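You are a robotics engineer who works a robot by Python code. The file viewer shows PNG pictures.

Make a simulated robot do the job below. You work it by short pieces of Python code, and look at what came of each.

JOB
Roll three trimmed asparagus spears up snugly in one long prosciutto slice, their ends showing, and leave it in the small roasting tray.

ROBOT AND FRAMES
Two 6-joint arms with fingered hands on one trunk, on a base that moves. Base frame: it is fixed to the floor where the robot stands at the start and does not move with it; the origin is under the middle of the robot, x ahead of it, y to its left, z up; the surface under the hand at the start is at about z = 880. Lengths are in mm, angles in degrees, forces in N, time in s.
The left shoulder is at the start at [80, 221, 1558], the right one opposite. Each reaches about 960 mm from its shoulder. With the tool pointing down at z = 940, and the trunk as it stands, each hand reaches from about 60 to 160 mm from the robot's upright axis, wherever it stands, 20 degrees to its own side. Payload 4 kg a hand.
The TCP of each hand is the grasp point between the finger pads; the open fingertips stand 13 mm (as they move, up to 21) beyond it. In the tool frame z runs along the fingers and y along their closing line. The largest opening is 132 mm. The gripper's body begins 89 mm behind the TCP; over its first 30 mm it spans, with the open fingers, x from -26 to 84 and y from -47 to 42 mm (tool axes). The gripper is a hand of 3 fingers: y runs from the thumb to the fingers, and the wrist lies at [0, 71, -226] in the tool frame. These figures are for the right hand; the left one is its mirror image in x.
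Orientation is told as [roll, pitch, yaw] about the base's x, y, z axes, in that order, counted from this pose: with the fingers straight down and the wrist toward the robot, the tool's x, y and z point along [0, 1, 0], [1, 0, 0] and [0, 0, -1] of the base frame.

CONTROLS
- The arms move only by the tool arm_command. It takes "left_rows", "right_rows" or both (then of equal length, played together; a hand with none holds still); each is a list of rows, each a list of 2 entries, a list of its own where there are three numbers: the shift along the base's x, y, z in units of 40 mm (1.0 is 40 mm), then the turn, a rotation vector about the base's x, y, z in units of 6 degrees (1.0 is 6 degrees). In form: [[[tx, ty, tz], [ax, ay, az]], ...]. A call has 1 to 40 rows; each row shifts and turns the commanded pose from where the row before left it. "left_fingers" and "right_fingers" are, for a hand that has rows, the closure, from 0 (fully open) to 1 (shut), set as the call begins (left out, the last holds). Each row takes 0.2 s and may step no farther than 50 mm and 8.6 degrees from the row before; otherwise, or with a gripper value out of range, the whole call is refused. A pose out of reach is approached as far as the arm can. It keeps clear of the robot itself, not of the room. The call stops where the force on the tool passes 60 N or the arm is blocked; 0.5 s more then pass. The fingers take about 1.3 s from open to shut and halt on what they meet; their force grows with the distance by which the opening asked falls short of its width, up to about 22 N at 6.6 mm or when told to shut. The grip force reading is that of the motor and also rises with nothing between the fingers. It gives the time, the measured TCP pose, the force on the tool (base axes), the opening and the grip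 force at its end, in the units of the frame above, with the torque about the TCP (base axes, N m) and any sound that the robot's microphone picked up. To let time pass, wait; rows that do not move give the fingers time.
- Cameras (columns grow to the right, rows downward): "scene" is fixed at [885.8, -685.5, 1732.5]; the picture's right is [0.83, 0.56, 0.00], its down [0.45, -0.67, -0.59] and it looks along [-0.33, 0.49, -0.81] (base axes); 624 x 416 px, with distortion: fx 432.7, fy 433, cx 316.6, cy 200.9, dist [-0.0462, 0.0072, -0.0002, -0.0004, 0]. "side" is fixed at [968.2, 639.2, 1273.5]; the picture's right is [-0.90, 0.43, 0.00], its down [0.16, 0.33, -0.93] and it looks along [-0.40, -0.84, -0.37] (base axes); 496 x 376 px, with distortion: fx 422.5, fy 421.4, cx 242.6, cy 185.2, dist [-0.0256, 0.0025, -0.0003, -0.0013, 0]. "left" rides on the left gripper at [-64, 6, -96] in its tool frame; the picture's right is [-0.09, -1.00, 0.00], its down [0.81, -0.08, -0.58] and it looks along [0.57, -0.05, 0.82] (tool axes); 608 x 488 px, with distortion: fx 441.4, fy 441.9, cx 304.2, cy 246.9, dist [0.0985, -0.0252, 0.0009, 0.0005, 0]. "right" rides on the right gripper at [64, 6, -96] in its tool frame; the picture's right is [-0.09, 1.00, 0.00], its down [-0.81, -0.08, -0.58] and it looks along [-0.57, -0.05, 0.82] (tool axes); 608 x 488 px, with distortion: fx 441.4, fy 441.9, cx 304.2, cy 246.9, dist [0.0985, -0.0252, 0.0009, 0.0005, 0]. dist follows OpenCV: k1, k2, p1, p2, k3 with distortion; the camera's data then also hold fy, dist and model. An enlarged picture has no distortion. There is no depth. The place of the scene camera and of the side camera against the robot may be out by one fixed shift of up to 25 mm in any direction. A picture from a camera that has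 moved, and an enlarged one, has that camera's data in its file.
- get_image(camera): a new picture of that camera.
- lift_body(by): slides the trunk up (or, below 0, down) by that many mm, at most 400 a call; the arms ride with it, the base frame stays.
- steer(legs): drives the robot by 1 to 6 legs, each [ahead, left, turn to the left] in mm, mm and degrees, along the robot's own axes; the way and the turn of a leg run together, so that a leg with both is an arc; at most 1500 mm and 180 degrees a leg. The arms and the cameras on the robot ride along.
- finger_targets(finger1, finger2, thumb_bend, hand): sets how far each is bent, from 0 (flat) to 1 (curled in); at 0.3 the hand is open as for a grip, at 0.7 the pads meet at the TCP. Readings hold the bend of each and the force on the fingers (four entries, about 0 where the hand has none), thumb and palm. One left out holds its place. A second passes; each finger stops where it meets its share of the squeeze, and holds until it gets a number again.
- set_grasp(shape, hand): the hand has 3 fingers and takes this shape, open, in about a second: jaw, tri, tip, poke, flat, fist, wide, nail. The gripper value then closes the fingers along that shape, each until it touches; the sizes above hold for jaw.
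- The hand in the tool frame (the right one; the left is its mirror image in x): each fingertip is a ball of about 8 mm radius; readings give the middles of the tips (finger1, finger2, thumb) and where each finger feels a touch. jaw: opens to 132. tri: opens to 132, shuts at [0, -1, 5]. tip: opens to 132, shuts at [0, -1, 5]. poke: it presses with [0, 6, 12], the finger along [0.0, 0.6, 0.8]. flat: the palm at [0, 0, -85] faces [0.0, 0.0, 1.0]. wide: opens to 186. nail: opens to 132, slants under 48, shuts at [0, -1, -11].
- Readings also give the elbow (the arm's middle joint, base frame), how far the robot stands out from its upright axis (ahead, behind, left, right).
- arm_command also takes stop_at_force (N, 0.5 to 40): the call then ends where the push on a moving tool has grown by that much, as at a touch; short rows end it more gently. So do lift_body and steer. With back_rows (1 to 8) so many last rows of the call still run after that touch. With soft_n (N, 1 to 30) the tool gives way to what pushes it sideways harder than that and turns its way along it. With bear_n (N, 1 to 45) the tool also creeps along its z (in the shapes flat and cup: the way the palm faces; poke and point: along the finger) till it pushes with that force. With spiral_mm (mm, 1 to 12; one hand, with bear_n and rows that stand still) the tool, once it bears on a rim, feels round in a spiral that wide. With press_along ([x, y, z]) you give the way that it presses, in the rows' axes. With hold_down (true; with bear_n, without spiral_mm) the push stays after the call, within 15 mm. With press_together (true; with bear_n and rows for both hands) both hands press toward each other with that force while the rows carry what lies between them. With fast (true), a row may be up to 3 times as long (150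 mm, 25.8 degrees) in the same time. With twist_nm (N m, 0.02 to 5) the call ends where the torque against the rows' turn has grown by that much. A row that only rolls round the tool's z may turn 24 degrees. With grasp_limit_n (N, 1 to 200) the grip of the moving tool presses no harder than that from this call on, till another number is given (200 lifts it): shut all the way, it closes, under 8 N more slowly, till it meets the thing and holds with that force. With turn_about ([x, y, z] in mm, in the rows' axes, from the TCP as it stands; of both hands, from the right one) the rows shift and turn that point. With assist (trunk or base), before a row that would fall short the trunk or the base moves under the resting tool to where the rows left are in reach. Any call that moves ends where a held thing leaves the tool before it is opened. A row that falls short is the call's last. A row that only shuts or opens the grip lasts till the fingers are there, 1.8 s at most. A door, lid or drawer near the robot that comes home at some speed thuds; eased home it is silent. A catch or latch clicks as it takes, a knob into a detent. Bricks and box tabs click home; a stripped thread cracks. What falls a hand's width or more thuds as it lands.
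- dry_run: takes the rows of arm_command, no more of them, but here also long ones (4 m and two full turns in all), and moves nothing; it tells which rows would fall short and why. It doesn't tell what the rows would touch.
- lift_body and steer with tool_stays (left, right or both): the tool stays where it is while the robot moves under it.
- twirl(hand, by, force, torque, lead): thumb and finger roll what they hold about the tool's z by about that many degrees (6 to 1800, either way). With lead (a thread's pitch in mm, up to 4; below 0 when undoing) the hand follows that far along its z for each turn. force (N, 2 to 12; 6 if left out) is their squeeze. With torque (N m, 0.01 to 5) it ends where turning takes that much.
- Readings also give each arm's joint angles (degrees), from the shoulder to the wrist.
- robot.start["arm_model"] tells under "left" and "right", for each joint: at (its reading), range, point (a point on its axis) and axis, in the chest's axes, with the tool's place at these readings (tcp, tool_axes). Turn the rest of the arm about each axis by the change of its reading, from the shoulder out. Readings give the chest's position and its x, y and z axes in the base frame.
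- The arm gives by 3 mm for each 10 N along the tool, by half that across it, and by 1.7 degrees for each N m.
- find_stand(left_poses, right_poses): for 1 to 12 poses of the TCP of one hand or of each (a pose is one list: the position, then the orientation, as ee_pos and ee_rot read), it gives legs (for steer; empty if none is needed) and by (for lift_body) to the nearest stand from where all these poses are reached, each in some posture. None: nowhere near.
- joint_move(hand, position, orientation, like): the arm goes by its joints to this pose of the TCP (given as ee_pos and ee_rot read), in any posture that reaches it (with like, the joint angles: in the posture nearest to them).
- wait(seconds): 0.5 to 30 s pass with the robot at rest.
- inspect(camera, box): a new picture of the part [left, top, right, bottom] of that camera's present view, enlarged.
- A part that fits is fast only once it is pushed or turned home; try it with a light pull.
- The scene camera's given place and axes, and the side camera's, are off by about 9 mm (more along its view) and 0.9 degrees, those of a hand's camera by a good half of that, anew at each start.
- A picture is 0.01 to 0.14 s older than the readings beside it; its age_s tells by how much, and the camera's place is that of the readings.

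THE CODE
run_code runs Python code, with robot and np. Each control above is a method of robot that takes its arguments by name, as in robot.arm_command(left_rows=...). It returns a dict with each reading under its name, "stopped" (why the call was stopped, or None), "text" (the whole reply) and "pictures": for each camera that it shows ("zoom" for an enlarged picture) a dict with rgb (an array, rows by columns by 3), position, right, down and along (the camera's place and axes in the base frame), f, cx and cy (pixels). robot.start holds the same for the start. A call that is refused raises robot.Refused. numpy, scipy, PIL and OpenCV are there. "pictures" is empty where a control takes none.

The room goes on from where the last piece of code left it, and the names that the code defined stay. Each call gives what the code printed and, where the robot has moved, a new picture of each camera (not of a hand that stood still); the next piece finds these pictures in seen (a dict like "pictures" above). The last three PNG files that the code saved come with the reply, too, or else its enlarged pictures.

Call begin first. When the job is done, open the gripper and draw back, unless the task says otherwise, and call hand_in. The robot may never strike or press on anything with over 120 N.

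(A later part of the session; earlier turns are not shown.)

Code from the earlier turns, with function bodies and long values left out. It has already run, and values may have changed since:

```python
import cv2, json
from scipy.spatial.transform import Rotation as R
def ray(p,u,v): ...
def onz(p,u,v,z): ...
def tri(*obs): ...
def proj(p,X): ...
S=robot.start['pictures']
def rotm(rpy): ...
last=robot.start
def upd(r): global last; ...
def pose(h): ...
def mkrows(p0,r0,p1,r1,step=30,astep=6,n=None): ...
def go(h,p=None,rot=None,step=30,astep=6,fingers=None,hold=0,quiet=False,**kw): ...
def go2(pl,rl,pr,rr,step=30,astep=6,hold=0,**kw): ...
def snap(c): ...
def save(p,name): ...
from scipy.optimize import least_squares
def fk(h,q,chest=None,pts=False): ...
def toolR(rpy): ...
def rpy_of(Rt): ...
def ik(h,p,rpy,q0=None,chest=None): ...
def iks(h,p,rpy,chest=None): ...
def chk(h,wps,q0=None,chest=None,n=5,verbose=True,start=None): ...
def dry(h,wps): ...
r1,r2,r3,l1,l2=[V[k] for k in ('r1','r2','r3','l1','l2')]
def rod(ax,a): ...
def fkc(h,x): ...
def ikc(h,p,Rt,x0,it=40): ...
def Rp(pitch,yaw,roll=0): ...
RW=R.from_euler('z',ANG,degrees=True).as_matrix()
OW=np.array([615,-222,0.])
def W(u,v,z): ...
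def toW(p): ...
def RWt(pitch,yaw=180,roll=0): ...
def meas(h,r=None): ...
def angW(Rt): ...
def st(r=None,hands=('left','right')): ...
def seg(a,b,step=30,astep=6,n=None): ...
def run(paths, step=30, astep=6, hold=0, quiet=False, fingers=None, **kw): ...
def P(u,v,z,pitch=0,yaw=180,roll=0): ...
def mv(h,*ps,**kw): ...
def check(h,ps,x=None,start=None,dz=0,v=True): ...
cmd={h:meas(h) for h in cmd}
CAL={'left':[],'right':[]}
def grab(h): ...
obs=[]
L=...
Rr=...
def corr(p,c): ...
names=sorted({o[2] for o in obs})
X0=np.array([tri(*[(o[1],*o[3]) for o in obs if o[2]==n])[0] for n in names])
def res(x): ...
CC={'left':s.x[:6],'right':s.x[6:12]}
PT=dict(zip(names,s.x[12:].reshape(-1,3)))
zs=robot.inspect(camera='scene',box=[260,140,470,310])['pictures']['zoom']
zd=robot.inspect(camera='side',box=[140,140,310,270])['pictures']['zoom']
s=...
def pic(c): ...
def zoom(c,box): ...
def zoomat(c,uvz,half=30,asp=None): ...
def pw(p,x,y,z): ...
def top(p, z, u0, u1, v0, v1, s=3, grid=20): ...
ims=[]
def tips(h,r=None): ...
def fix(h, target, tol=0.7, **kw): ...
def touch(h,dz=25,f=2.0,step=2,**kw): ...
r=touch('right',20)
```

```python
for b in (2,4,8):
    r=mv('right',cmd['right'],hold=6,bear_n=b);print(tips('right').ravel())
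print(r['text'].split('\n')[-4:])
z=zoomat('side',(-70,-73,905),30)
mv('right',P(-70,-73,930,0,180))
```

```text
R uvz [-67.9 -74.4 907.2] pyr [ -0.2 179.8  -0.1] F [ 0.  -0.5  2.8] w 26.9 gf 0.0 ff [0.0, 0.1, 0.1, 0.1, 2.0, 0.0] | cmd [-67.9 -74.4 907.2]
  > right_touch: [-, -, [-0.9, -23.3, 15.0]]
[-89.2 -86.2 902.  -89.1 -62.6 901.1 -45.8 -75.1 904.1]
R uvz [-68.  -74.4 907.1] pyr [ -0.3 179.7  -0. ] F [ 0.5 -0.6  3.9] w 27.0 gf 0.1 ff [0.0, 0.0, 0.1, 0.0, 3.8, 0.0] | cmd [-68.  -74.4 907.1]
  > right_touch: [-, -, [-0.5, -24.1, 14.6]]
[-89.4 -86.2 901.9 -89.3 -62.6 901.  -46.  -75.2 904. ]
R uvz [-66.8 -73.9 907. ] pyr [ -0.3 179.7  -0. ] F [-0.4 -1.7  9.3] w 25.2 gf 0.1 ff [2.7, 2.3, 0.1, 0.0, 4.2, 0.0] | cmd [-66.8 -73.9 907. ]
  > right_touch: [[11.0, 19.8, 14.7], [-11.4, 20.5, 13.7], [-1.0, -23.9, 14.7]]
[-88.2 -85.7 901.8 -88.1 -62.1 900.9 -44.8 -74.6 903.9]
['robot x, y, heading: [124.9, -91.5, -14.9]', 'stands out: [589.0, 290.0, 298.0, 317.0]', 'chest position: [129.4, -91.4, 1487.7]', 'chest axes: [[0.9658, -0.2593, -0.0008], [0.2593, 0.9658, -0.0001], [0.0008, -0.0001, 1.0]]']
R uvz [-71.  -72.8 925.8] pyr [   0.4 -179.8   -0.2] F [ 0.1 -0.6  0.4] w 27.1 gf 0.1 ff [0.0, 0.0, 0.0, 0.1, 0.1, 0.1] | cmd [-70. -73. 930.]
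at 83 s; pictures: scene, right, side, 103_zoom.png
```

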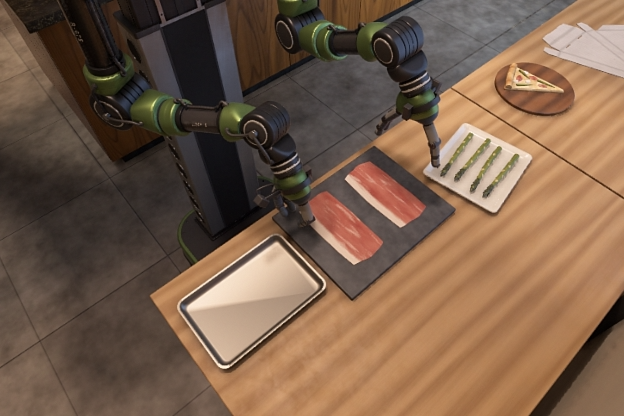

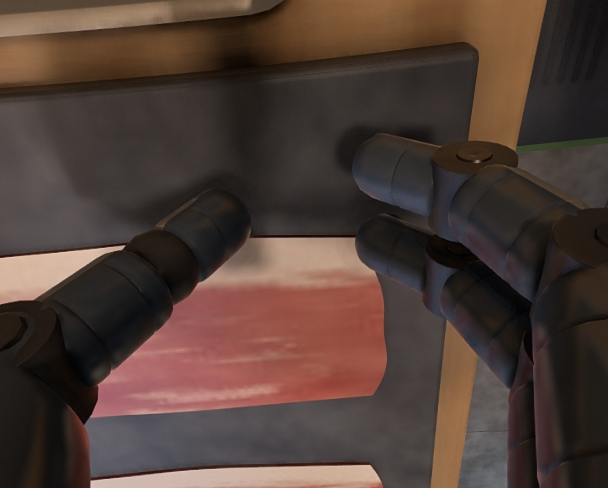

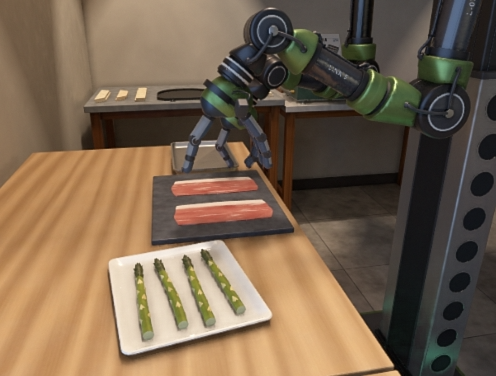

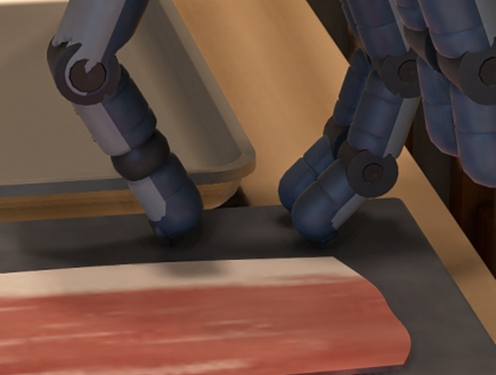

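```python
mv('right',P(-40,-140,980,0,178),quiet=True);fix('right',P(-40,-140,980,0,178))
ps=[P(70,330,1020,0,-165),P(90,440,1000,0,-160,15),P(40,400,990,-10,-125),P(120,420,980,10,-160)]
print(check('left',ps))
SP=[]
for q in ps:
    r=mv('left',q)
    if r['bad']:break
    SP.append(corr(grab('left'),CC['left']))
ims=[p['rgb'] for p in SP]
save(np.vstack([np.hstack(ims[:2]),np.hstack(ims[2:4])]),'sp.png')
save(top(SP[1],893,-20,220,250,510,s=4),'sptop.png')
```

```text
left [  70.  330. 1020.] [   0. -165.   -0.] q [  11.8   11.9  104.1   -2.2  -76.2 -172. ] err 19.3
left [  90.  440. 1000.] [   0. -160.   15.] q [  16.8   15.4   93.5  -14.1  -64.1 -172. ] err 35.0
left [ 40. 400. 990.] [ -10. -125.   -0.] q [  17.2    5.4  105.4  -22.3  -70.  -139.3] err 14.6
left [120. 420. 980.] [  10. -160.   -0.] q [  18.5   27.8   75.1   -3.8  -72.4 -172. ] err 28.7
(array([  18.5,   27.8,   75.1,   -3.8,  -72.4, -172. ]), np.float64(34.96650714658548))
L uvz [   8.4  219.4 1017.4] pyr [  -0.  -173.7   -0.1] F [ 0.9 -0.2 -0.2] w 131.3 gf 0.1 ff [0.2, 0.0, 0.1, 0.0, 0.0, 0.1] | cmd [   8.4  219.4 1017.4]
  > left hand out of reach, approached as far as the arm can: row 1 (row 1: joint 6 at its end (1 is at the shoulder); short by 11.0 mm and 0.0 degrees)
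Traceback (most recent call last):
  File "code19", line 11, in <module>
    save(np.vstack([np.hstack(ims[:2]),np.hstack(ims[2:4])]),'sp.png')
                    ~~~~~~~~~^^^^^^^^^
ValueError: need at least one array to concatenate
at 86 s; pictures: scene, right, left, side
```

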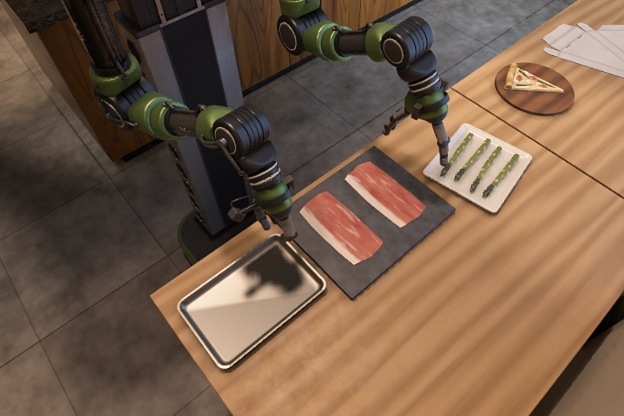

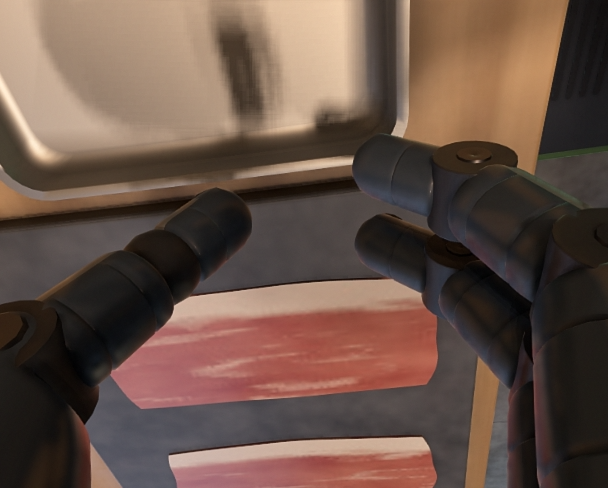

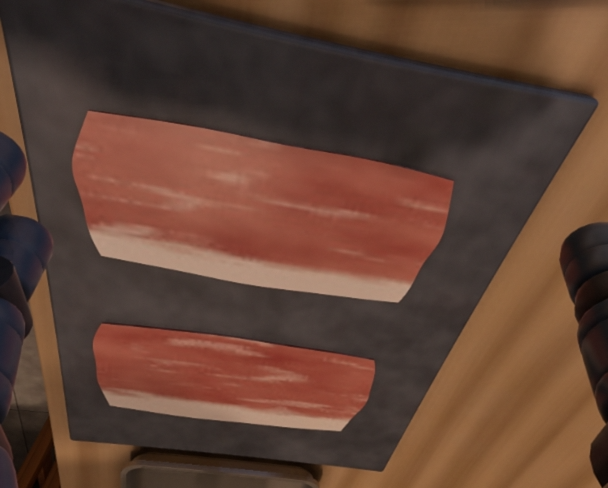

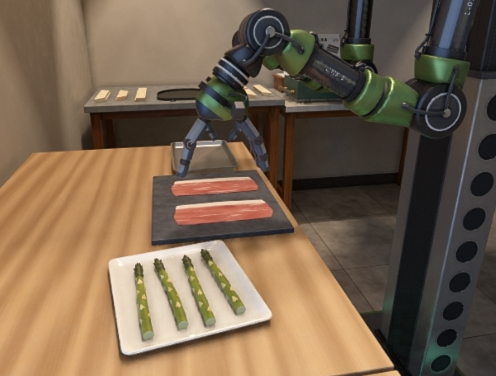

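```python
mv('right',P(-40,-200,1020,0,165),quiet=True)
r=upd(robot.steer(legs=[[0,170,0]]));cmd={h:meas(h) for h in cmd};st()
print(toW(np.r_[last['robot x, y, heading'][:2],0]),last['robot x, y, heading'])
ps=[P(70,400,1020,0,-165),P(90,450,1000,0,-150,15),P(40,420,990,-10,-125),P(120,440,980,10,-155)]
e=check('left',ps)[1]
SP=[]
if e<2:
  for q in ps:
    r=mv('left',q)
    if r['bad']:break
    SP.append(corr(grab('left'),CC['left']))
  ims=[p['rgb'] for p in SP]
  save(np.vstack([np.hstack(ims[:2]),np.hstack(ims[2:4])]),'sp.png')
  save(top(SP[1],893,-20,220,250,510,s=4),'sptop.png')
```

```text
L uvz [   8.1  388.  1018. ] pyr [  -0.  -173.7   -0.2] F [-0.5  0.2 -0.2] w 131.3 gf 0.0 ff [0.0, 0.0, 0.0, 0.1, 0.1, 0.0] | cmd [   8.1  388.  1018. ]
R uvz [ -40.8  -30.5 1017.7] pyr [ -0.1 164.9   0.1] F [-0.4  0.2 -0.7] w 26.9 gf 0.2 ff [0.0, 0.1, 0.0, 0.0, 0.0, 0.0] | cmd [ -40.8  -30.5 1017.7]
[-502.6  169.6    0. ] [173.4, 71.9, -14.8]
left [  70.  400. 1020.] [   0. -165.   -0.] q [  -1.4   10.3  106.2  -10.8  -78.  -165. ] err 0.2
left [  90.  450. 1000.] [  -0. -150.   15.] q [  -4.4   12.8   96.4  -34.9  -74.4 -151.7] err 0.0
left [ 40. 420. 990.] [ -10. -125.   -0.] q [  -4.5    2.6  108.7  -35.   -80.2 -121.3] err 0.0
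left [120. 440. 980.] [  10. -155.   -0.] q [   2.    23.1   82.3  -15.3  -78.2 -159. ] err 0.0
L uvz [  69.6  397.1 1021.3] pyr [   0.  -165.1   -0. ] F [-0.2  0.1  0. ] w 131.3 gf 0.2 ff [0.1, 0.0, 0.0, 0.0, 0.1, 0.0] | cmd [  70.  400. 1020.]
L uvz [ 91.8 447.8 998.6] pyr [   0.2 -150.    15.2] F [-0.4 -0.7  0.4] w 131.3 gf 0.0 ff [0.1, 0.0, 0.1, 0.1, 0.0, 0.0] | cmd [  90.  450. 1000.]
L uvz [ 41.1 418.  991.2] pyr [ -10.  -124.8    0.3] F [ 0.7 -0.1  0.1] w 131.3 gf 0.1 ff [0.0, 0.0, 0.0, 0.0, 0.1, 0.0] | cmd [ 40. 420. 990.]
L uvz [121.4 438.4 979.2] pyr [   9.9 -155.     0.1] F [ 1.  -0.3 -0.5] w 131.3 gf 0.2 ff [0.0, 0.0, 0.1, 0.0, 0.1, 0.0] | cmd [120. 440. 980.]
at 98 s; pictures: scene, right, left, side, sp.png, sptop.png
```

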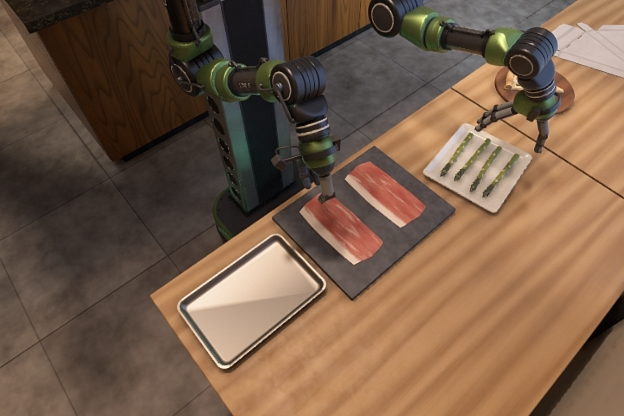

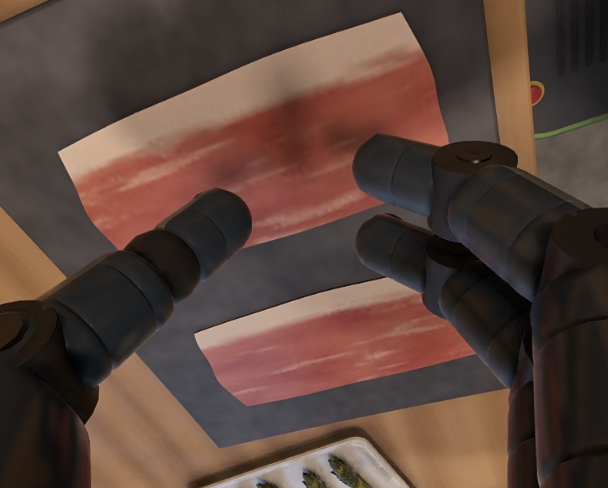

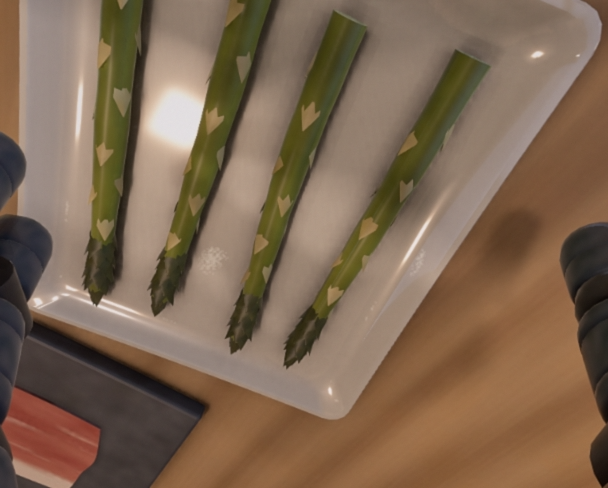

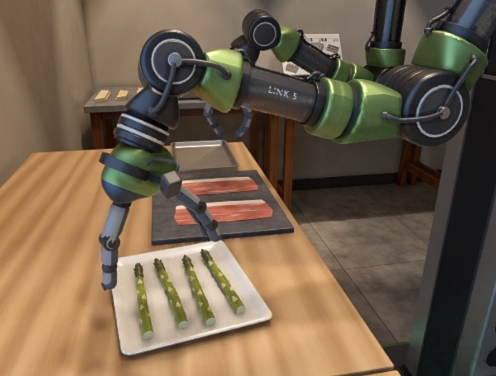

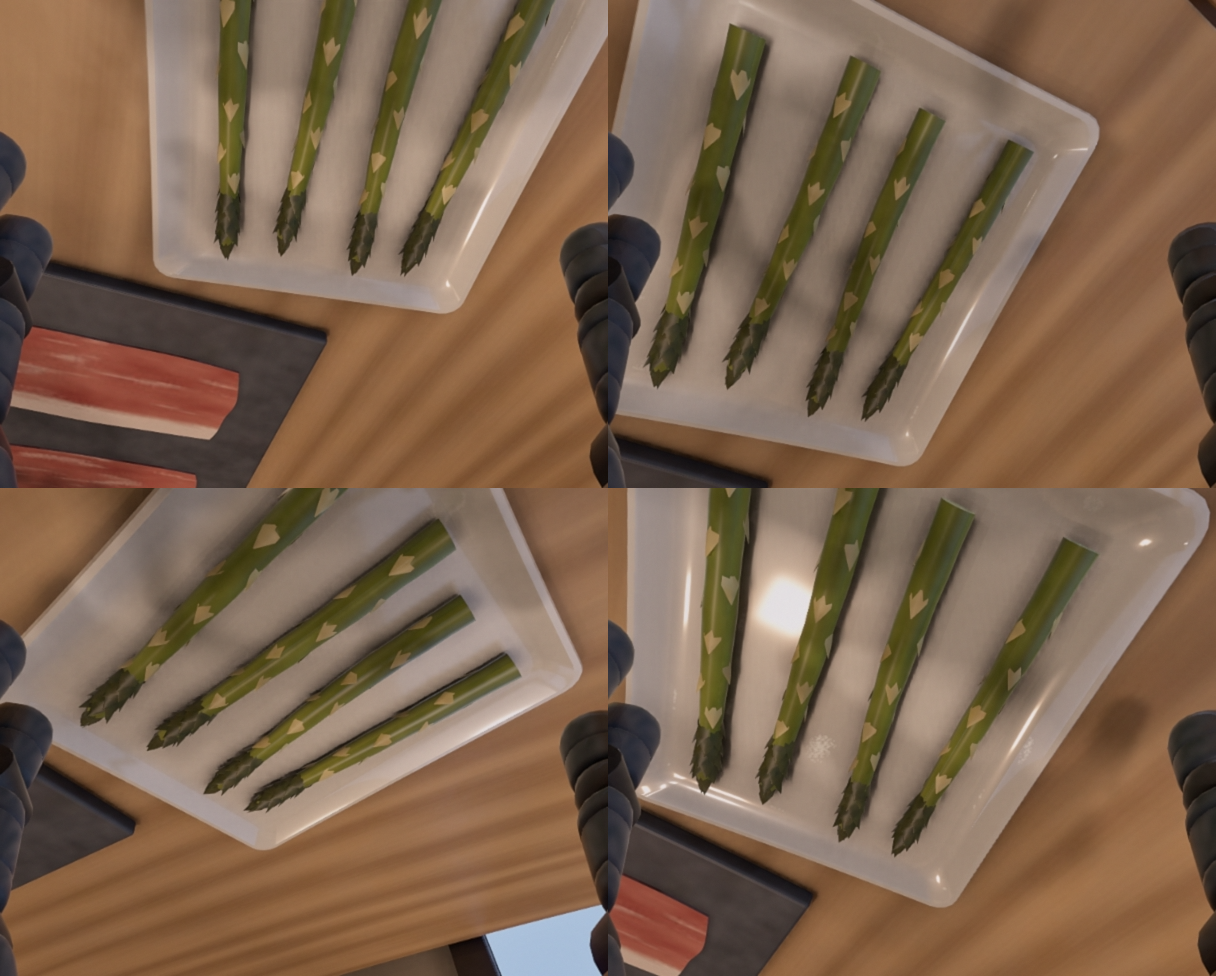

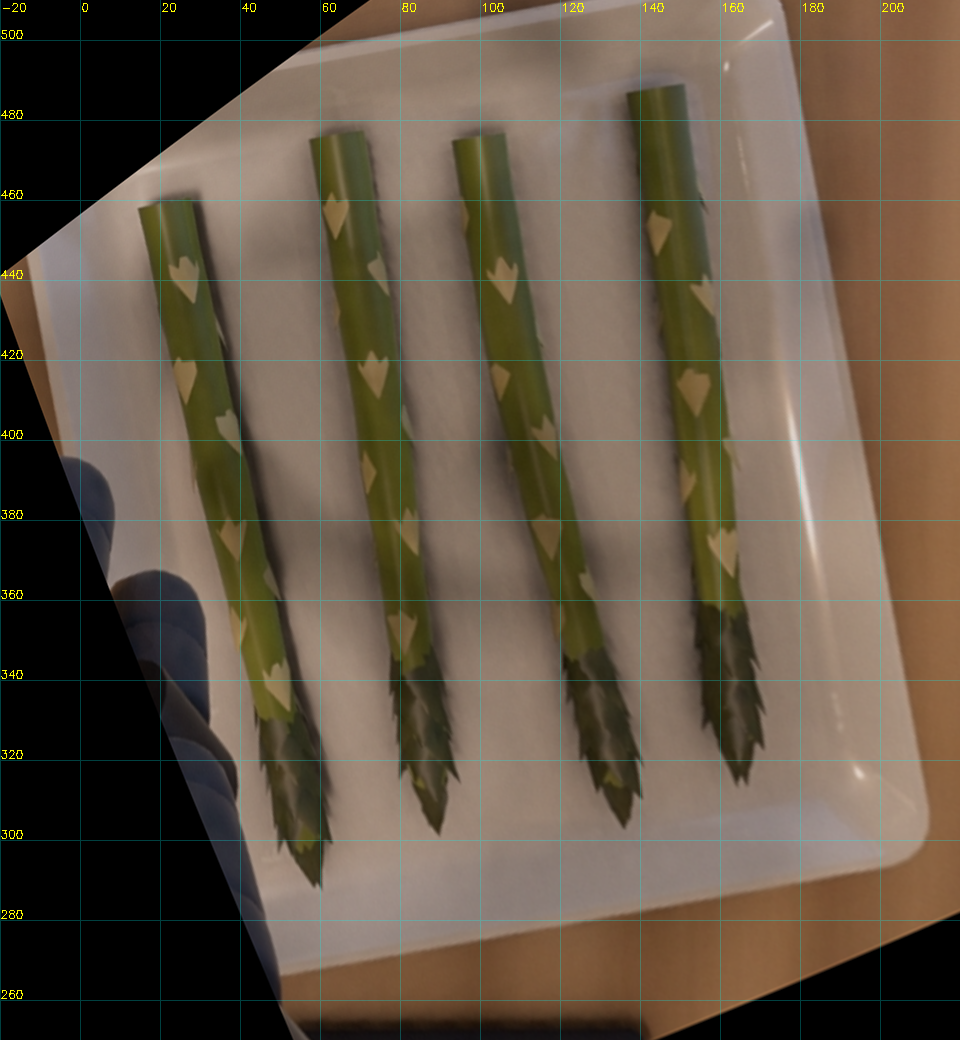

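```python
T=[[(227,260),(281,256),(353,275),(403,276)],[(49,388),(120,389),(201,417),(255,421)],[(81,238),(148,262),(205,306),(245,322)],[(95,307),(156,316),(232,353),(285,368)]]
for i in range(4):
    x,e=tri(*[(SP[k],*T[k][i]) for k in range(4)]);print('tip',i,toW(x),e)
for o in ([(SP[1],257,62),(SP[2],447,45)],[(SP[1],323,114),(SP[2],467,120),(SP[3],350,19)],[(SP[1],412,147),(SP[2],513,177),(SP[3],472,58)]):
    x,e=tri(*o);print('butt',toW(x),e)
x,e=tri((SP[0],455,311),(SP[1],303,464),(SP[3],340,418));print('rim',toW(x),e)
mv('right',P(0,85,1020,0,170,-20),fingers=0,hold=4)
p=corr(grab('right'),CC['right'])
save(top(p,893,-140,160,40,260,s=3),'topB.png')
```

```text
tip 0 [ 59.6 284.4 890.3] [0.2, 1.2, 0.7, 0.6]
tip 1 [ 90.3 299.1 890.6] [0.7, 0.5, 0.5, 0.2]
tip 2 [137.3 301.6 891.6] [0.5, 0.2, 0.7, 0.5]
tip 3 [167.6 310.7 890.1] [0.3, 0.5, 0.3, 0.5]
butt [ 63.6 477.1 890.9] [0.4, 0.4]
butt [100.2 476.4 890.8] [1.0, 0.4, 0.6]
butt [145.1 488.4 890.9] [1.0, 0.5, 0.6]
rim [215.3 294.1 887.5] [0.5, 0.7, 0.6]
R uvz [  -0.1   85.  1019.5] pyr [  0.1 170.  -19.9] F [-0.7 -0.5 -0.2] w 131.3 gf 0.1 ff [0.0, 0.0, 0.1, 0.1, 0.1, 0.0] | cmd [   0.   85. 1020.]
at 100 s; pictures: scene, right, side, topB.png
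```

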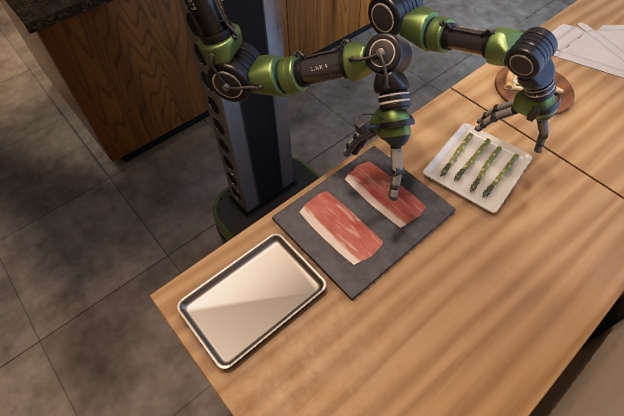

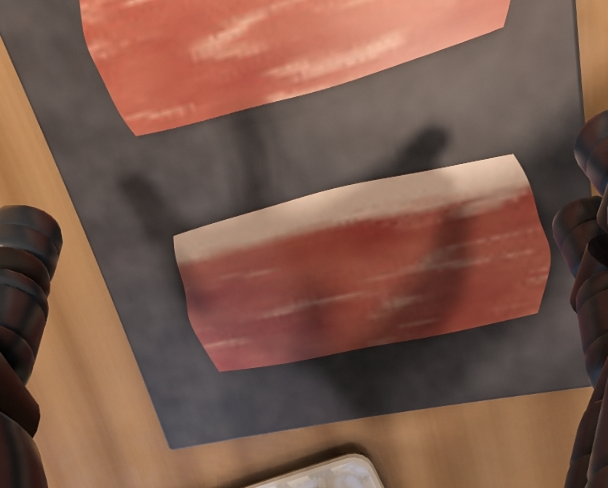

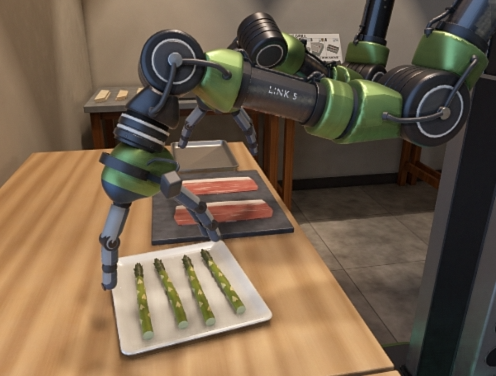

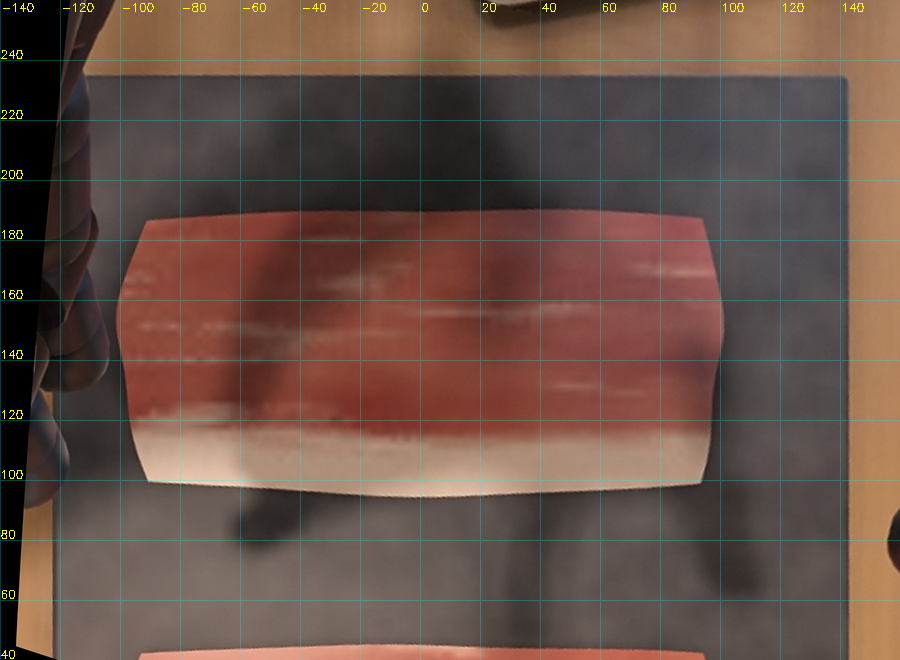

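```python
mv('right',P(-20,-60,1020,0,165),quiet=True)
def centerline(p,z,u0,u1,vs):
    out=[]
    for v in vs:
        us=np.arange(u0,u1,.25);px=proj(p,[W(u,v,z) for u in us])
        c=cv2.remap(np.ascontiguousarray(p['rgb']),px[:,0].astype(np.float32)[None],px[:,1].astype(np.float32)[None],cv2.INTER_LINEAR)[0].astype(float)
        m=(c[:,1]-c[:,2])/(c.sum(1)+1)>0.09
        m&=(c[:,1]>0.8*c[:,0])
        d=np.diff(np.r_[0,m,0]);a=np.where(d==1)[0];b=np.where(d==-1)[0]
        out.append((v,[(round(float(us[i]+us[j-1])/2,1),(j-i)/4) for i,j in zip(a,b) if j-i>16]))
    return out
for o in centerline(SP[1],890.7,0,180,range(340,460,15)): print(o)
upd(robot.set_grasp(shape='nail',hand='left'))
G0=(39,373,-167)
print(check('left',[P(G0[0],G0[1],930,0,G0[2]),P(G0[0],G0[1],883,0,G0[2])]))
mv('left',P(G0[0],G0[1],930,0,G0[2]),fingers=.82,hold=3)
mv('left',P(G0[0],G0[1],905,0,G0[2]),step=10,hold=1);fix('left',P(G0[0],G0[1],905,0,G0[2]));st();print(tips('left'))
z=zoomat('side',(39,373,905),50)
```

```text
(340, [(47.2, np.float64(11.75)), (84.2, np.float64(12.75)), (125.0, np.float64(5.25)), (131.5, np.float64(5.75)), (163.0, np.float64(13.25))])
(355, [(43.8, np.float64(13.25)), (82.1, np.float64(11.5)), (125.9, np.float64(9.0)), (161.6, np.float64(12.5))])
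(370, [(40.5, np.float64(13.75)), (79.9, np.float64(12.5)), (121.0, np.float64(12.75)), (157.8, np.float64(8.75))])
(385, [(36.8, np.float64(14.25)), (77.9, np.float64(13.0)), (117.1, np.float64(13.5)), (158.6, np.float64(12.5))])
(400, [(32.9, np.float64(12.5)), (76.0, np.float64(13.75)), (113.4, np.float64(13.5)), (156.5, np.float64(14.25))])
(415, [(31.0, np.float64(12.75)), (69.8, np.float64(5.25)), (77.8, np.float64(5.25)), (112.1, np.float64(10.0)), (150.0, np.float64(4.25)), (159.8, np.float64(4.25))])
(430, [(26.8, np.float64(14.25)), (71.4, np.float64(15.0)), (107.1, np.float64(14.5)), (152.5, np.float64(14.25))])
(445, [(21.4, np.float64(9.0)), (28.8, np.float64(4.75)), (68.5, np.float64(12.25)), (104.6, np.float64(14.0)), (150.4, np.float64(14.0))])
left [ 39. 373. 930.] [   0. -167.   -0.] q [  -4.6    2.6  100.6  -12.4  -65.1 -161. ] err 0.0
left [ 39. 373. 883.] [   0. -167.   -0.] q [  -4.6    2.2   93.2  -13.4  -57.5 -159. ] err 0.1
(array([  -4.6,    2.2,   93.2,  -13.4,  -57.5, -159. ]), np.float64(0.05396042994432343))
L uvz [ 40.4 371.  929.5] pyr [  -0.1 -166.8   -0.1] F [-0.6  0.5 -0.2] w 26.9 gf 5.0 ff [0.0, 0.0, 0.0, 0.0, 0.0, 0.0] | cmd [ 39. 373. 930.]
L uvz [ 40.7 369.7 905.2] pyr [  -0.1 -166.8    0. ] F [-0.3  0.4  0.3] w 23.1 gf 0.1 ff [0.0, 0.0, 0.0, 0.1, 0.0, 0.0] | cmd [ 39. 373. 905.]
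L uvz [ 38.8 372.3 907. ] pyr [   0.1 -166.8   -0.1] F [-1.  -0.3  0.3] w 23.1 gf 0.2 ff [0.1, 0.0, 0.0, 0.0, 0.0, 0.0] | cmd [ 39. 373. 905.]
R uvz [ -19.1  -61.5 1020.2] pyr [ -0.2 164.8   0.1] F [ 0.3 -0.2  0.2] w 131.3 gf 0.0 ff [0.0, 0.1, 0.0, 0.1, 0.1, 0.0] | cmd [ -20.  -60. 1020.]
[[ 17.5 379.7 918. ]
 [ 22.5 355.7 917.9]
 [ 59.3 377.2 919. ]]
at 107 s; pictures: scene, right, left, side, 137_zoom.png
```

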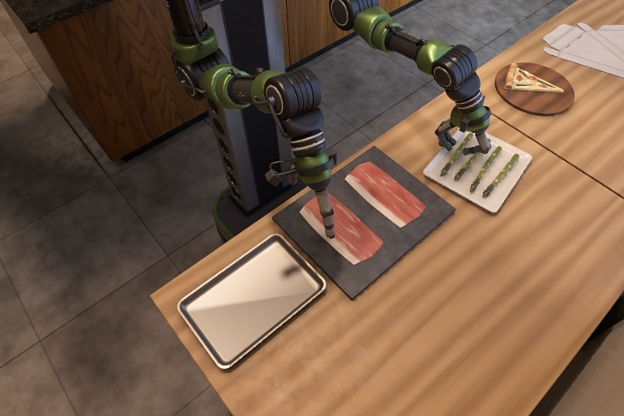

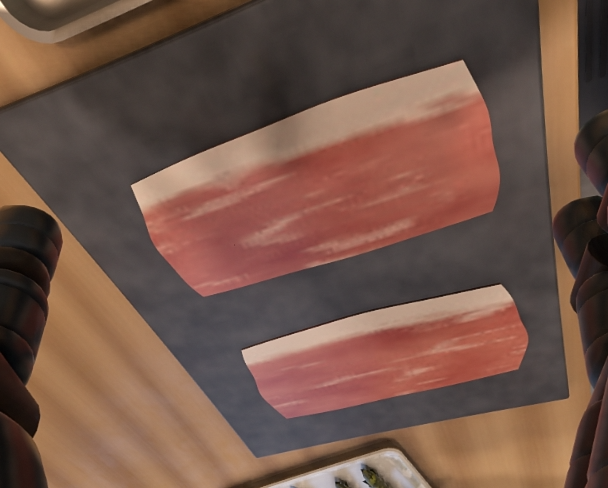

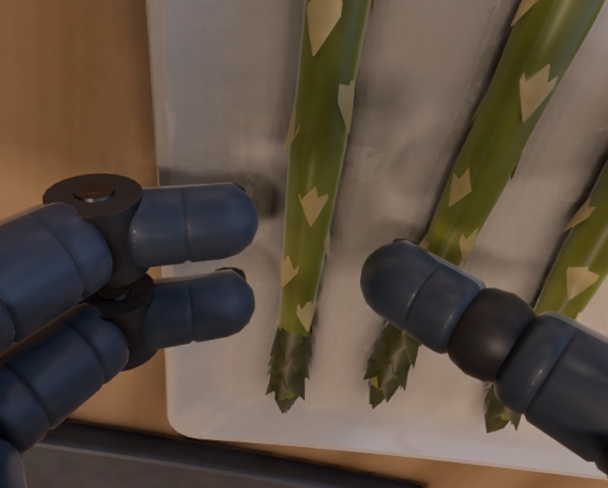

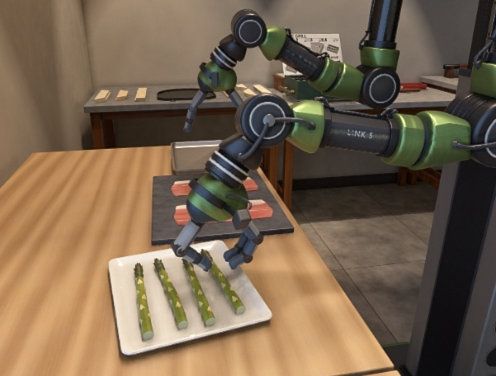

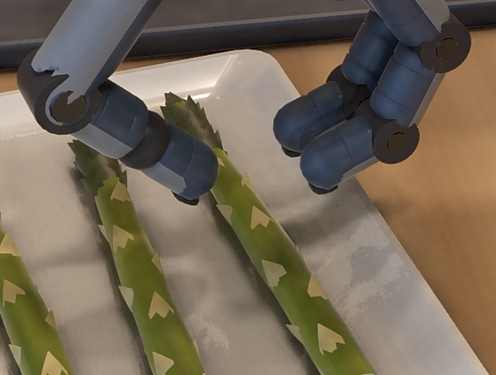

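```python
mv('left',P(G0[0],G0[1],950,0,G0[2]),quiet=True)
upd(robot.set_grasp(shape='jaw',hand='left'))
mv('left',P(G0[0],G0[1],945,0,G0[2]),fingers=.81,hold=6,quiet=True)
mv('left',P(G0[0],G0[1],915,0,G0[2]),step=10,hold=1,quiet=True)
def adj(h,target,mask=(1,1,1),tol=.6,n=2,**kw):
    for _ in range(n):
        d=(target[0]-meas(h)[0])*np.array(mask)
        if np.linalg.norm(d)<tol: break
        mv(h,(cmd[h][0]+d*.8,cmd[h][1]),quiet=True,hold=1,**kw)
    cmd[h]=(np.where(np.array(mask)>0,target[0],cmd[h][0]),cmd[h][1])
mv('left',P(G0[0],G0[1],905,0,G0[2]),step=4,hold=1);adj('left',P(G0[0]+.5,G0[1],905),(1,1,0));st(hands=['left'])
r=mv('left',cmd['left'],hold=6,bear_n=2.5);print(tips('left'))
z=zoomat('side',(39,373,900),40)
```

```text
L uvz [ 40.2 371.3 906.4] pyr [   0.2 -166.9   -0.1] F [ 0.2 -0.6  0.5] w 25.4 gf 0.0 ff [0.0, 0.0, 0.1, 0.1, 0.0, 0.1] | cmd [ 39. 373. 905.]
L uvz [ 39.5 373.1 907.6] pyr [   0.1 -166.9   -0.1] F [ 0.3  0.2 -0.3] w 25.4 gf 0.1 ff [0.0, 0.1, 0.0, 0.0, 0.1, 0.0] | cmd [ 39.5 373.  905. ]
L uvz [ 39.3 372.2 898.7] pyr [   0.1 -166.9   -0.1] F [-0.1 -0.9  0.8] w 25.4 gf 0.0 ff [0.1, 0.0, 0.0, 0.1, 0.1, 0.1] | cmd [ 39.3 372.2 898.7]
[[ 15.7 379.8 894.3]
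 [ 21.5 355.2 894.3]
 [ 61.1 377.1 895.1]]
at 115 s; pictures: scene, left, side, 147_zoom.png
```

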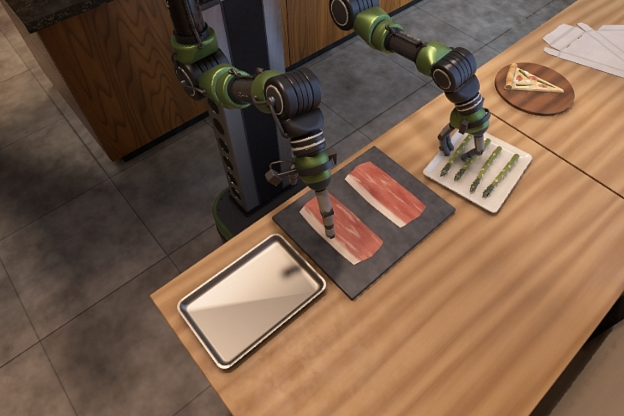

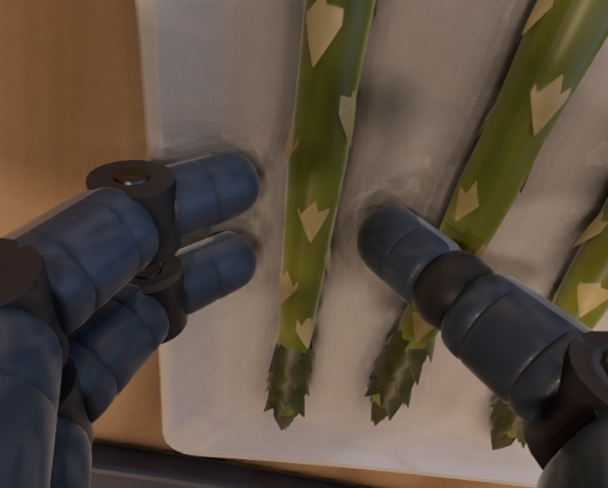

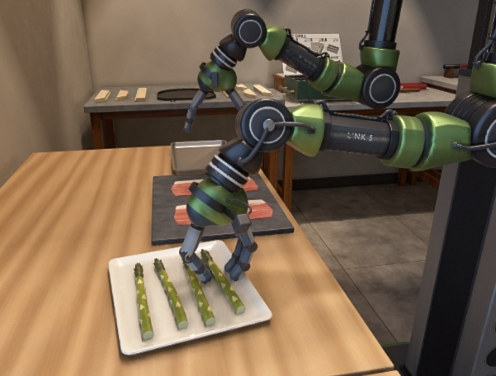

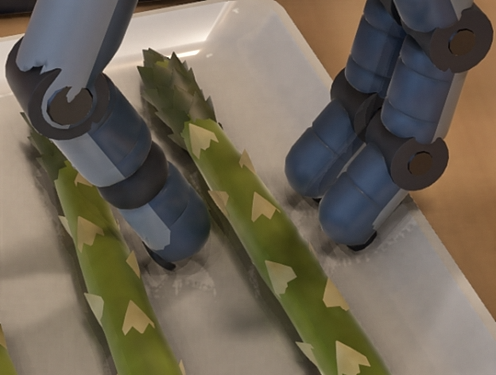

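```python
r=mv('left',cmd['left'],hold=8,bear_n=1.5,fingers=1,grasp_limit_n=5);print(tips('left'),r['left_fingertips'])
r=mv('left',(cmd['left'][0]+[0,0,40],cmd['left'][1]),step=6,hold=1);print(tips('left'))
z=zoomat('side',(39,373,925),60)
```

```text
L uvz [ 39.3 372.3 898.4] pyr [   0.1 -166.9   -0.1] F [-0.3 -0.8  1.8] w 10.8 gf 4.7 ff [2.4, 3.8, 0.0, 0.0, 5.3, 0.0] | cmd [ 39.3 372.3 898.4]
  > left_touch: [[-11.1, 6.9, 4.8], [11.3, 8.1, 7.3], [-0.3, -6.9, 4.9]]
[[ 23.8 380.7 893.1]
 [ 29.5 358.8 893.7]
 [ 53.4 374.9 893.8]] [[-11.8, 13.2, 5.3], [10.9, 12.6, 4.7], [0.6, -14.3, 4.6]]
L uvz [ 40.4 374.3 939.8] pyr [   0.1 -166.9   -0.1] F [ 0.3 -0.8 -0.3] w 10.8 gf 5.5 ff [2.4, 2.6, 0.0, 0.0, 5.1, 0.0] | cmd [ 39.3 372.3 938.4]
  > left_touch: [[-11.4, 6.4, 5.3], [12.8, 7.0, 5.1], [0.1, -6.6, 4.0]]
[[ 24.9 382.8 934.5]
 [ 30.6 360.8 935.1]
 [ 54.5 377.  935.2]]
at 119 s; pictures: scene, left, side, 152_zoom.png
```

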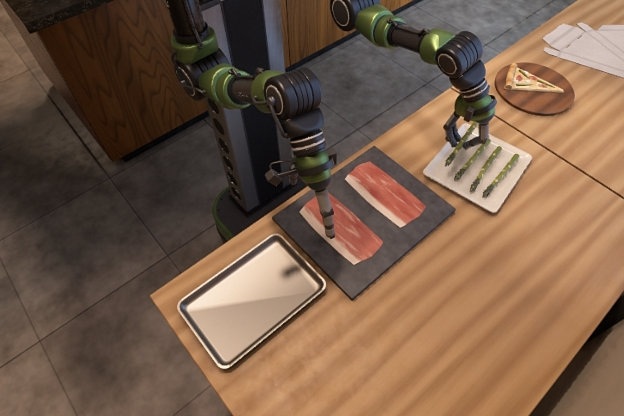

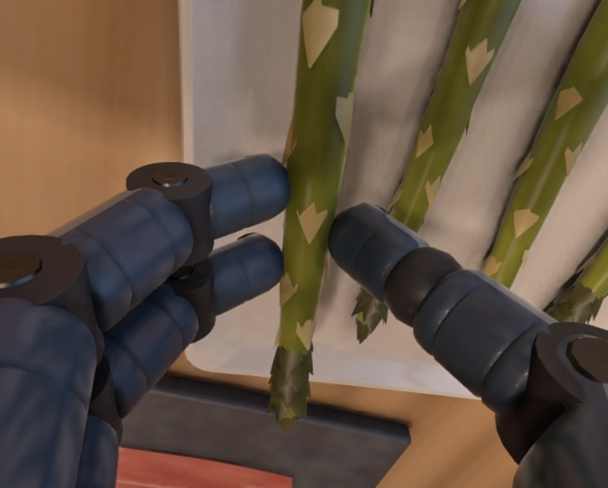

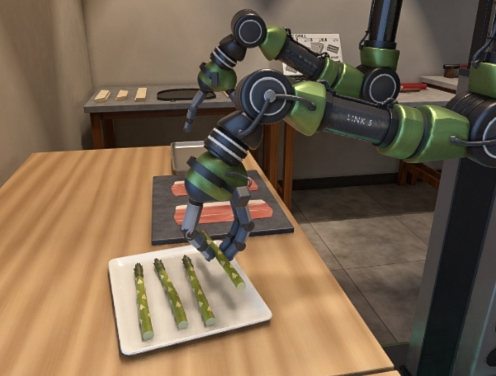

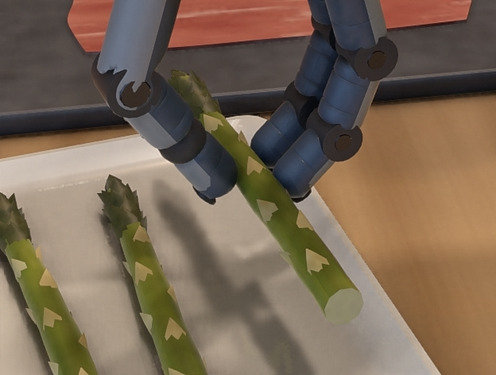

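```python
ps=[P(-40,143,945,0,180),P(-40,143,916,0,180)]
print(check('left',ps))
mv('left',ps[0],step=20,quiet=True);mv('left',ps[1],step=6,hold=1);adj('left',ps[1],(1,1,0));st(hands=['left'])
pr=pic('right');pl=pic('left')
save(top(pr,908,-140,160,30,260,s=3),'t.png')
z=zoomat('side',(-40,143,905),50)
```

```text
left [-40. 143. 945.] [  0. 180.  -0.] q [ -38.2    3.6  101.8  -24.4  -73.6 -141.6] err 0.0
left [-40. 143. 916.] [  0. 180.  -0.] q [ -38.2    3.1   97.6  -25.1  -69.3 -139.5] err 0.0
(array([ -38.2,    3.1,   97.6,  -25.1,  -69.3, -139.5]), np.float64(0.020944376707253295))
L uvz [-40.  143.5 916.2] pyr [  -0.1 -179.8    0.3] F [-0.  -1.5 -0.4] w 10.8 gf 4.9 ff [2.4, 2.7, 0.1, 0.0, 5.1, 0.1] | cmd [-40. 143. 916.]
  > left_touch: [[-11.5, 6.9, 5.9], [12.2, 7.0, 5.2], [0.1, -6.9, 3.9]]
L uvz [-40.  143.5 916.2] pyr [  -0.1 -179.8    0.3] F [-0.  -1.5 -0.4] w 10.8 gf 4.9 ff [2.4, 2.7, 0.1, 0.0, 5.1, 0.1] | cmd [-40. 143. 916.]
  > left_touch: [[-11.5, 6.9, 5.9], [12.2, 7.0, 5.2], [0.1, -6.9, 3.9]]
at 124 s; pictures: scene, left, side, t.png
```

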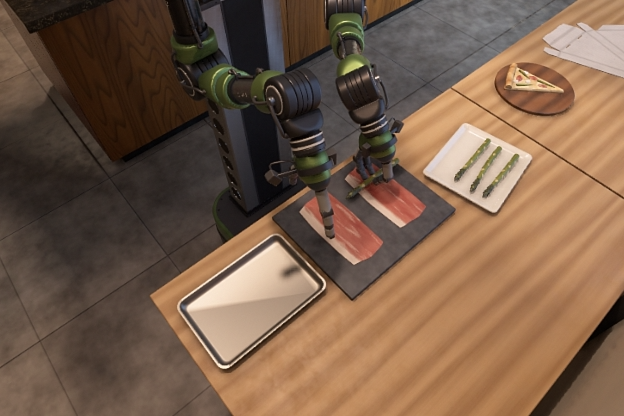

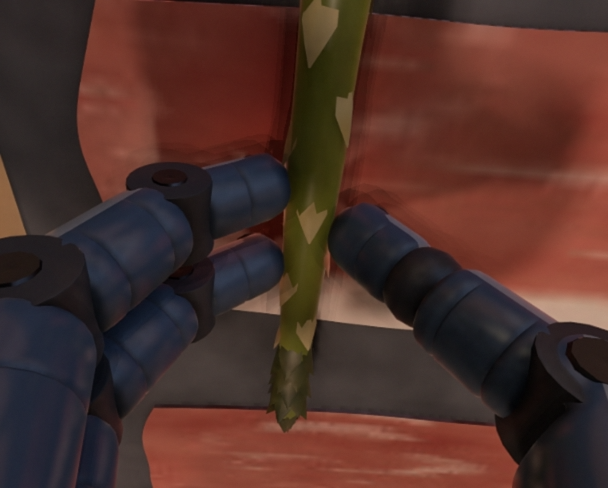

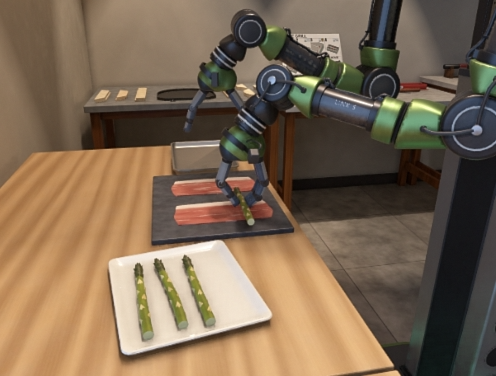

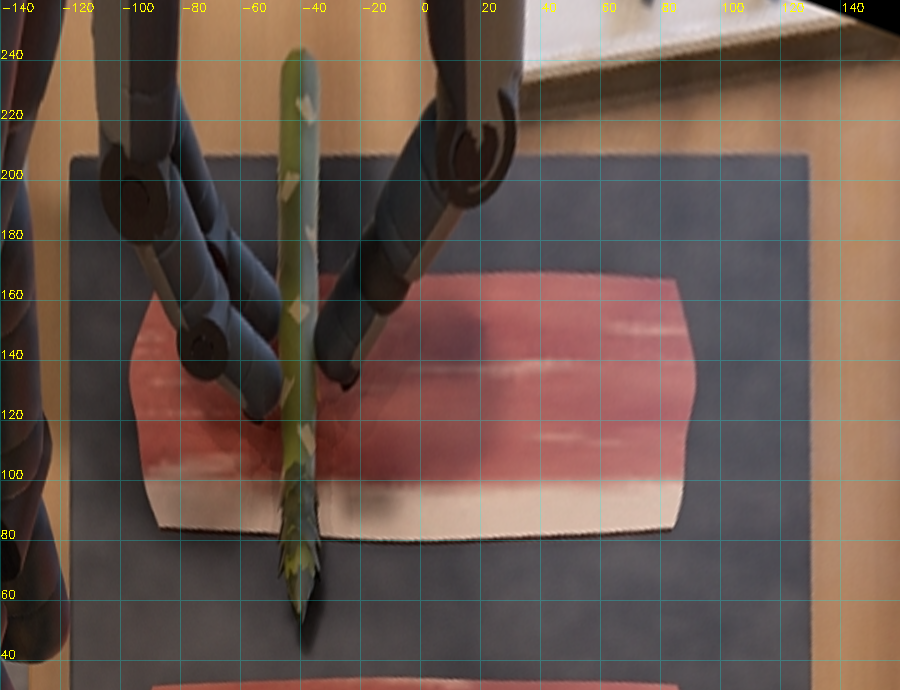

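```python
mv('left',P(-40,143,909.5,0,180),step=2,hold=2)
r=mv('left',cmd['left'],hold=5,fingers=.86)
mv('left',P(-40,143,935,0,180),step=6)
pr=pic('right');pl=pic('left')
save(top(pl,900,-120,60,40,240,s=4),'t.png')
z=zoomat('side',(-40,143,905),45)
```

```text
L uvz [-40.6 143.1 910.2] pyr [  -0.1 -179.8    0.3] F [-0.9 -0.5  0.4] w 10.8 gf 4.7 ff [2.4, 2.7, 0.0, 0.0, 5.1, 0.1] | cmd [-40.  143.  909.5]
  > left_touch: [[-11.1, 6.3, 5.1], [11.6, 6.5, 5.4], [0.2, -6.6, 3.7]]
L uvz [-40.5 143.1 910.2] pyr [  -0.1 -179.8    0.3] F [-0.  -0.3  0.8] w 18.9 gf 0.1 ff [0.1, 0.0, 0.1, 0.0, 0.0, 0.0] | cmd [-40.  143.  909.5]
L uvz [-40.7 142.3 936. ] pyr [  -0.1 -179.8    0.3] F [-0.8 -0.9 -0.3] w 18.9 gf 0.0 ff [0.0, 0.0, 0.1, 0.1, 0.1, 0.1] | cmd [-40. 143. 935.]
at 129 s; pictures: scene, left, side, t.png
```

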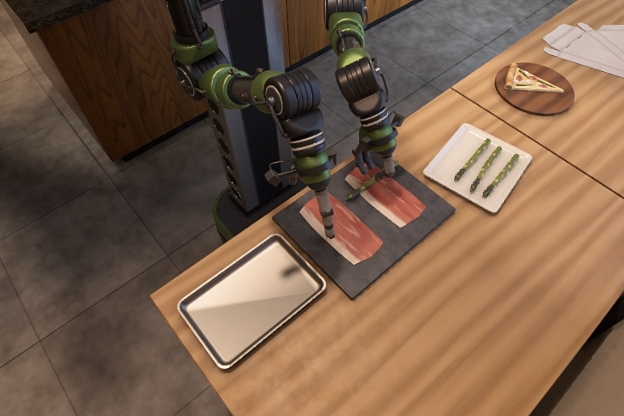

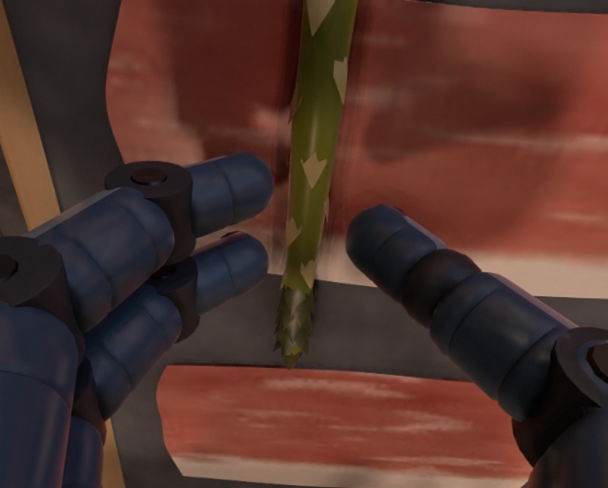

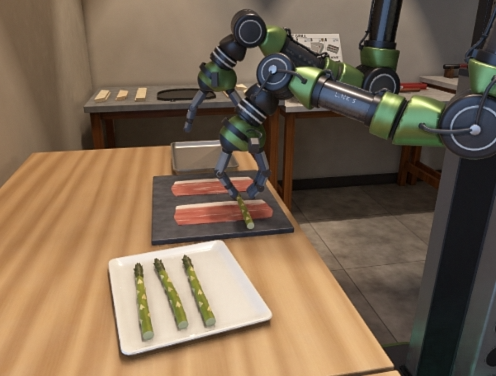

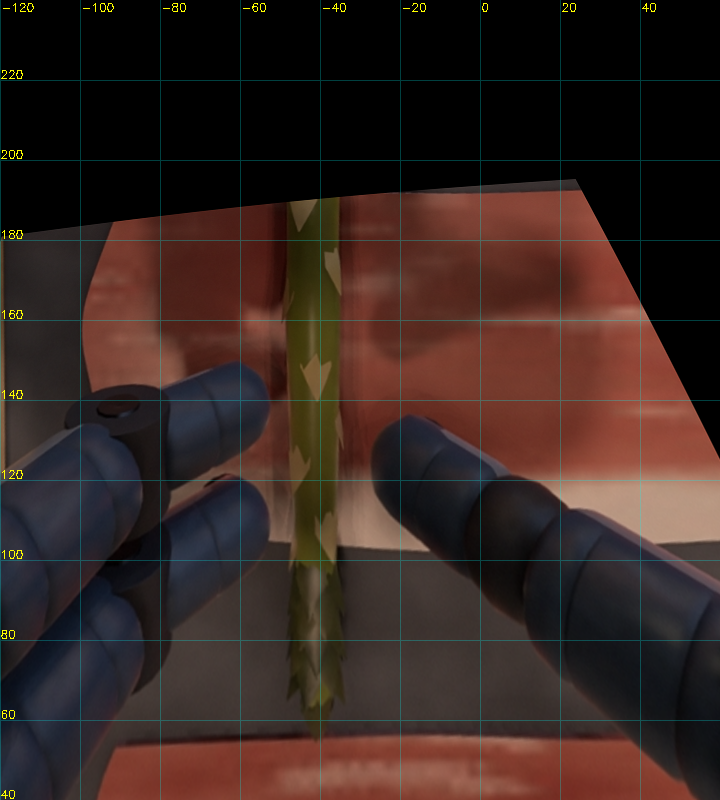

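```python
def pick(u,v,yaw):
    ps=[P(u,v,950,0,yaw),P(u,v,915,0,yaw),P(u,v,905,0,yaw)]
    e=check('left',[(cmd['left'][0]*[1,1,0]+[0,0,950],cmd['left'][1])]+ps,v=False)[1]
    if e>1: print('no',e);return
    mv('left',(cmd['left'][0]*[1,1,0]+[0,0,950],cmd['left'][1]),ps[0],fingers=.81,quiet=True)
    mv('left',ps[1],step=10,hold=1,quiet=True);adj('left',ps[1],(1,1,0))
    mv('left',ps[2],step=4,hold=1,quiet=True);adj('left',ps[2],(1,1,0),tol=1.)
    mv('left',cmd['left'],hold=6,bear_n=2.5)
    a=snap('left')['rgb']
    mv('left',cmd['left'],hold=8,bear_n=1.5,fingers=1,grasp_limit_n=5)
    mv('left',(cmd['left'][0]+[0,0,50],cmd['left'][1]),step=6,hold=1)
    save(np.hstack([a,snap('left')['rgb']]),'pick.png')
pick(77.7,388,-171.5)
```

```text
L uvz [ 76.9 388.8 913.7] pyr [  -0.2 -171.5    0.3] F [0.  0.2 1.2] w 24.6 gf 0.0 ff [0.0, 1.3, 0.1, 0.0, 0.1, 0.0] | cmd [ 76.9 388.8 913.7]
  > left_touch: [-, [14.0, 18.6, 14.7], -]
L uvz [ 78.3 387.5 910.2] pyr [  -0.3 -171.5    0.3] F [-0.4  0.2  0.6] w 0.0 gf 4.8 ff [0.1, 0.0, 0.0, 0.1, 0.0, 0.0] | cmd [ 78.3 387.5 910.2]
L uvz [ 77.7 388.2 960.2] pyr [  -0.1 -171.5    0.4] F [-0.1 -0.5 -0.6] w 0.0 gf 5.0 ff [0.0, 0.0, 0.1, 0.1, 0.0, 0.0] | cmd [ 78.3 387.5 960.2]
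at 141 s; pictures: scene, left, side, pick.png
```

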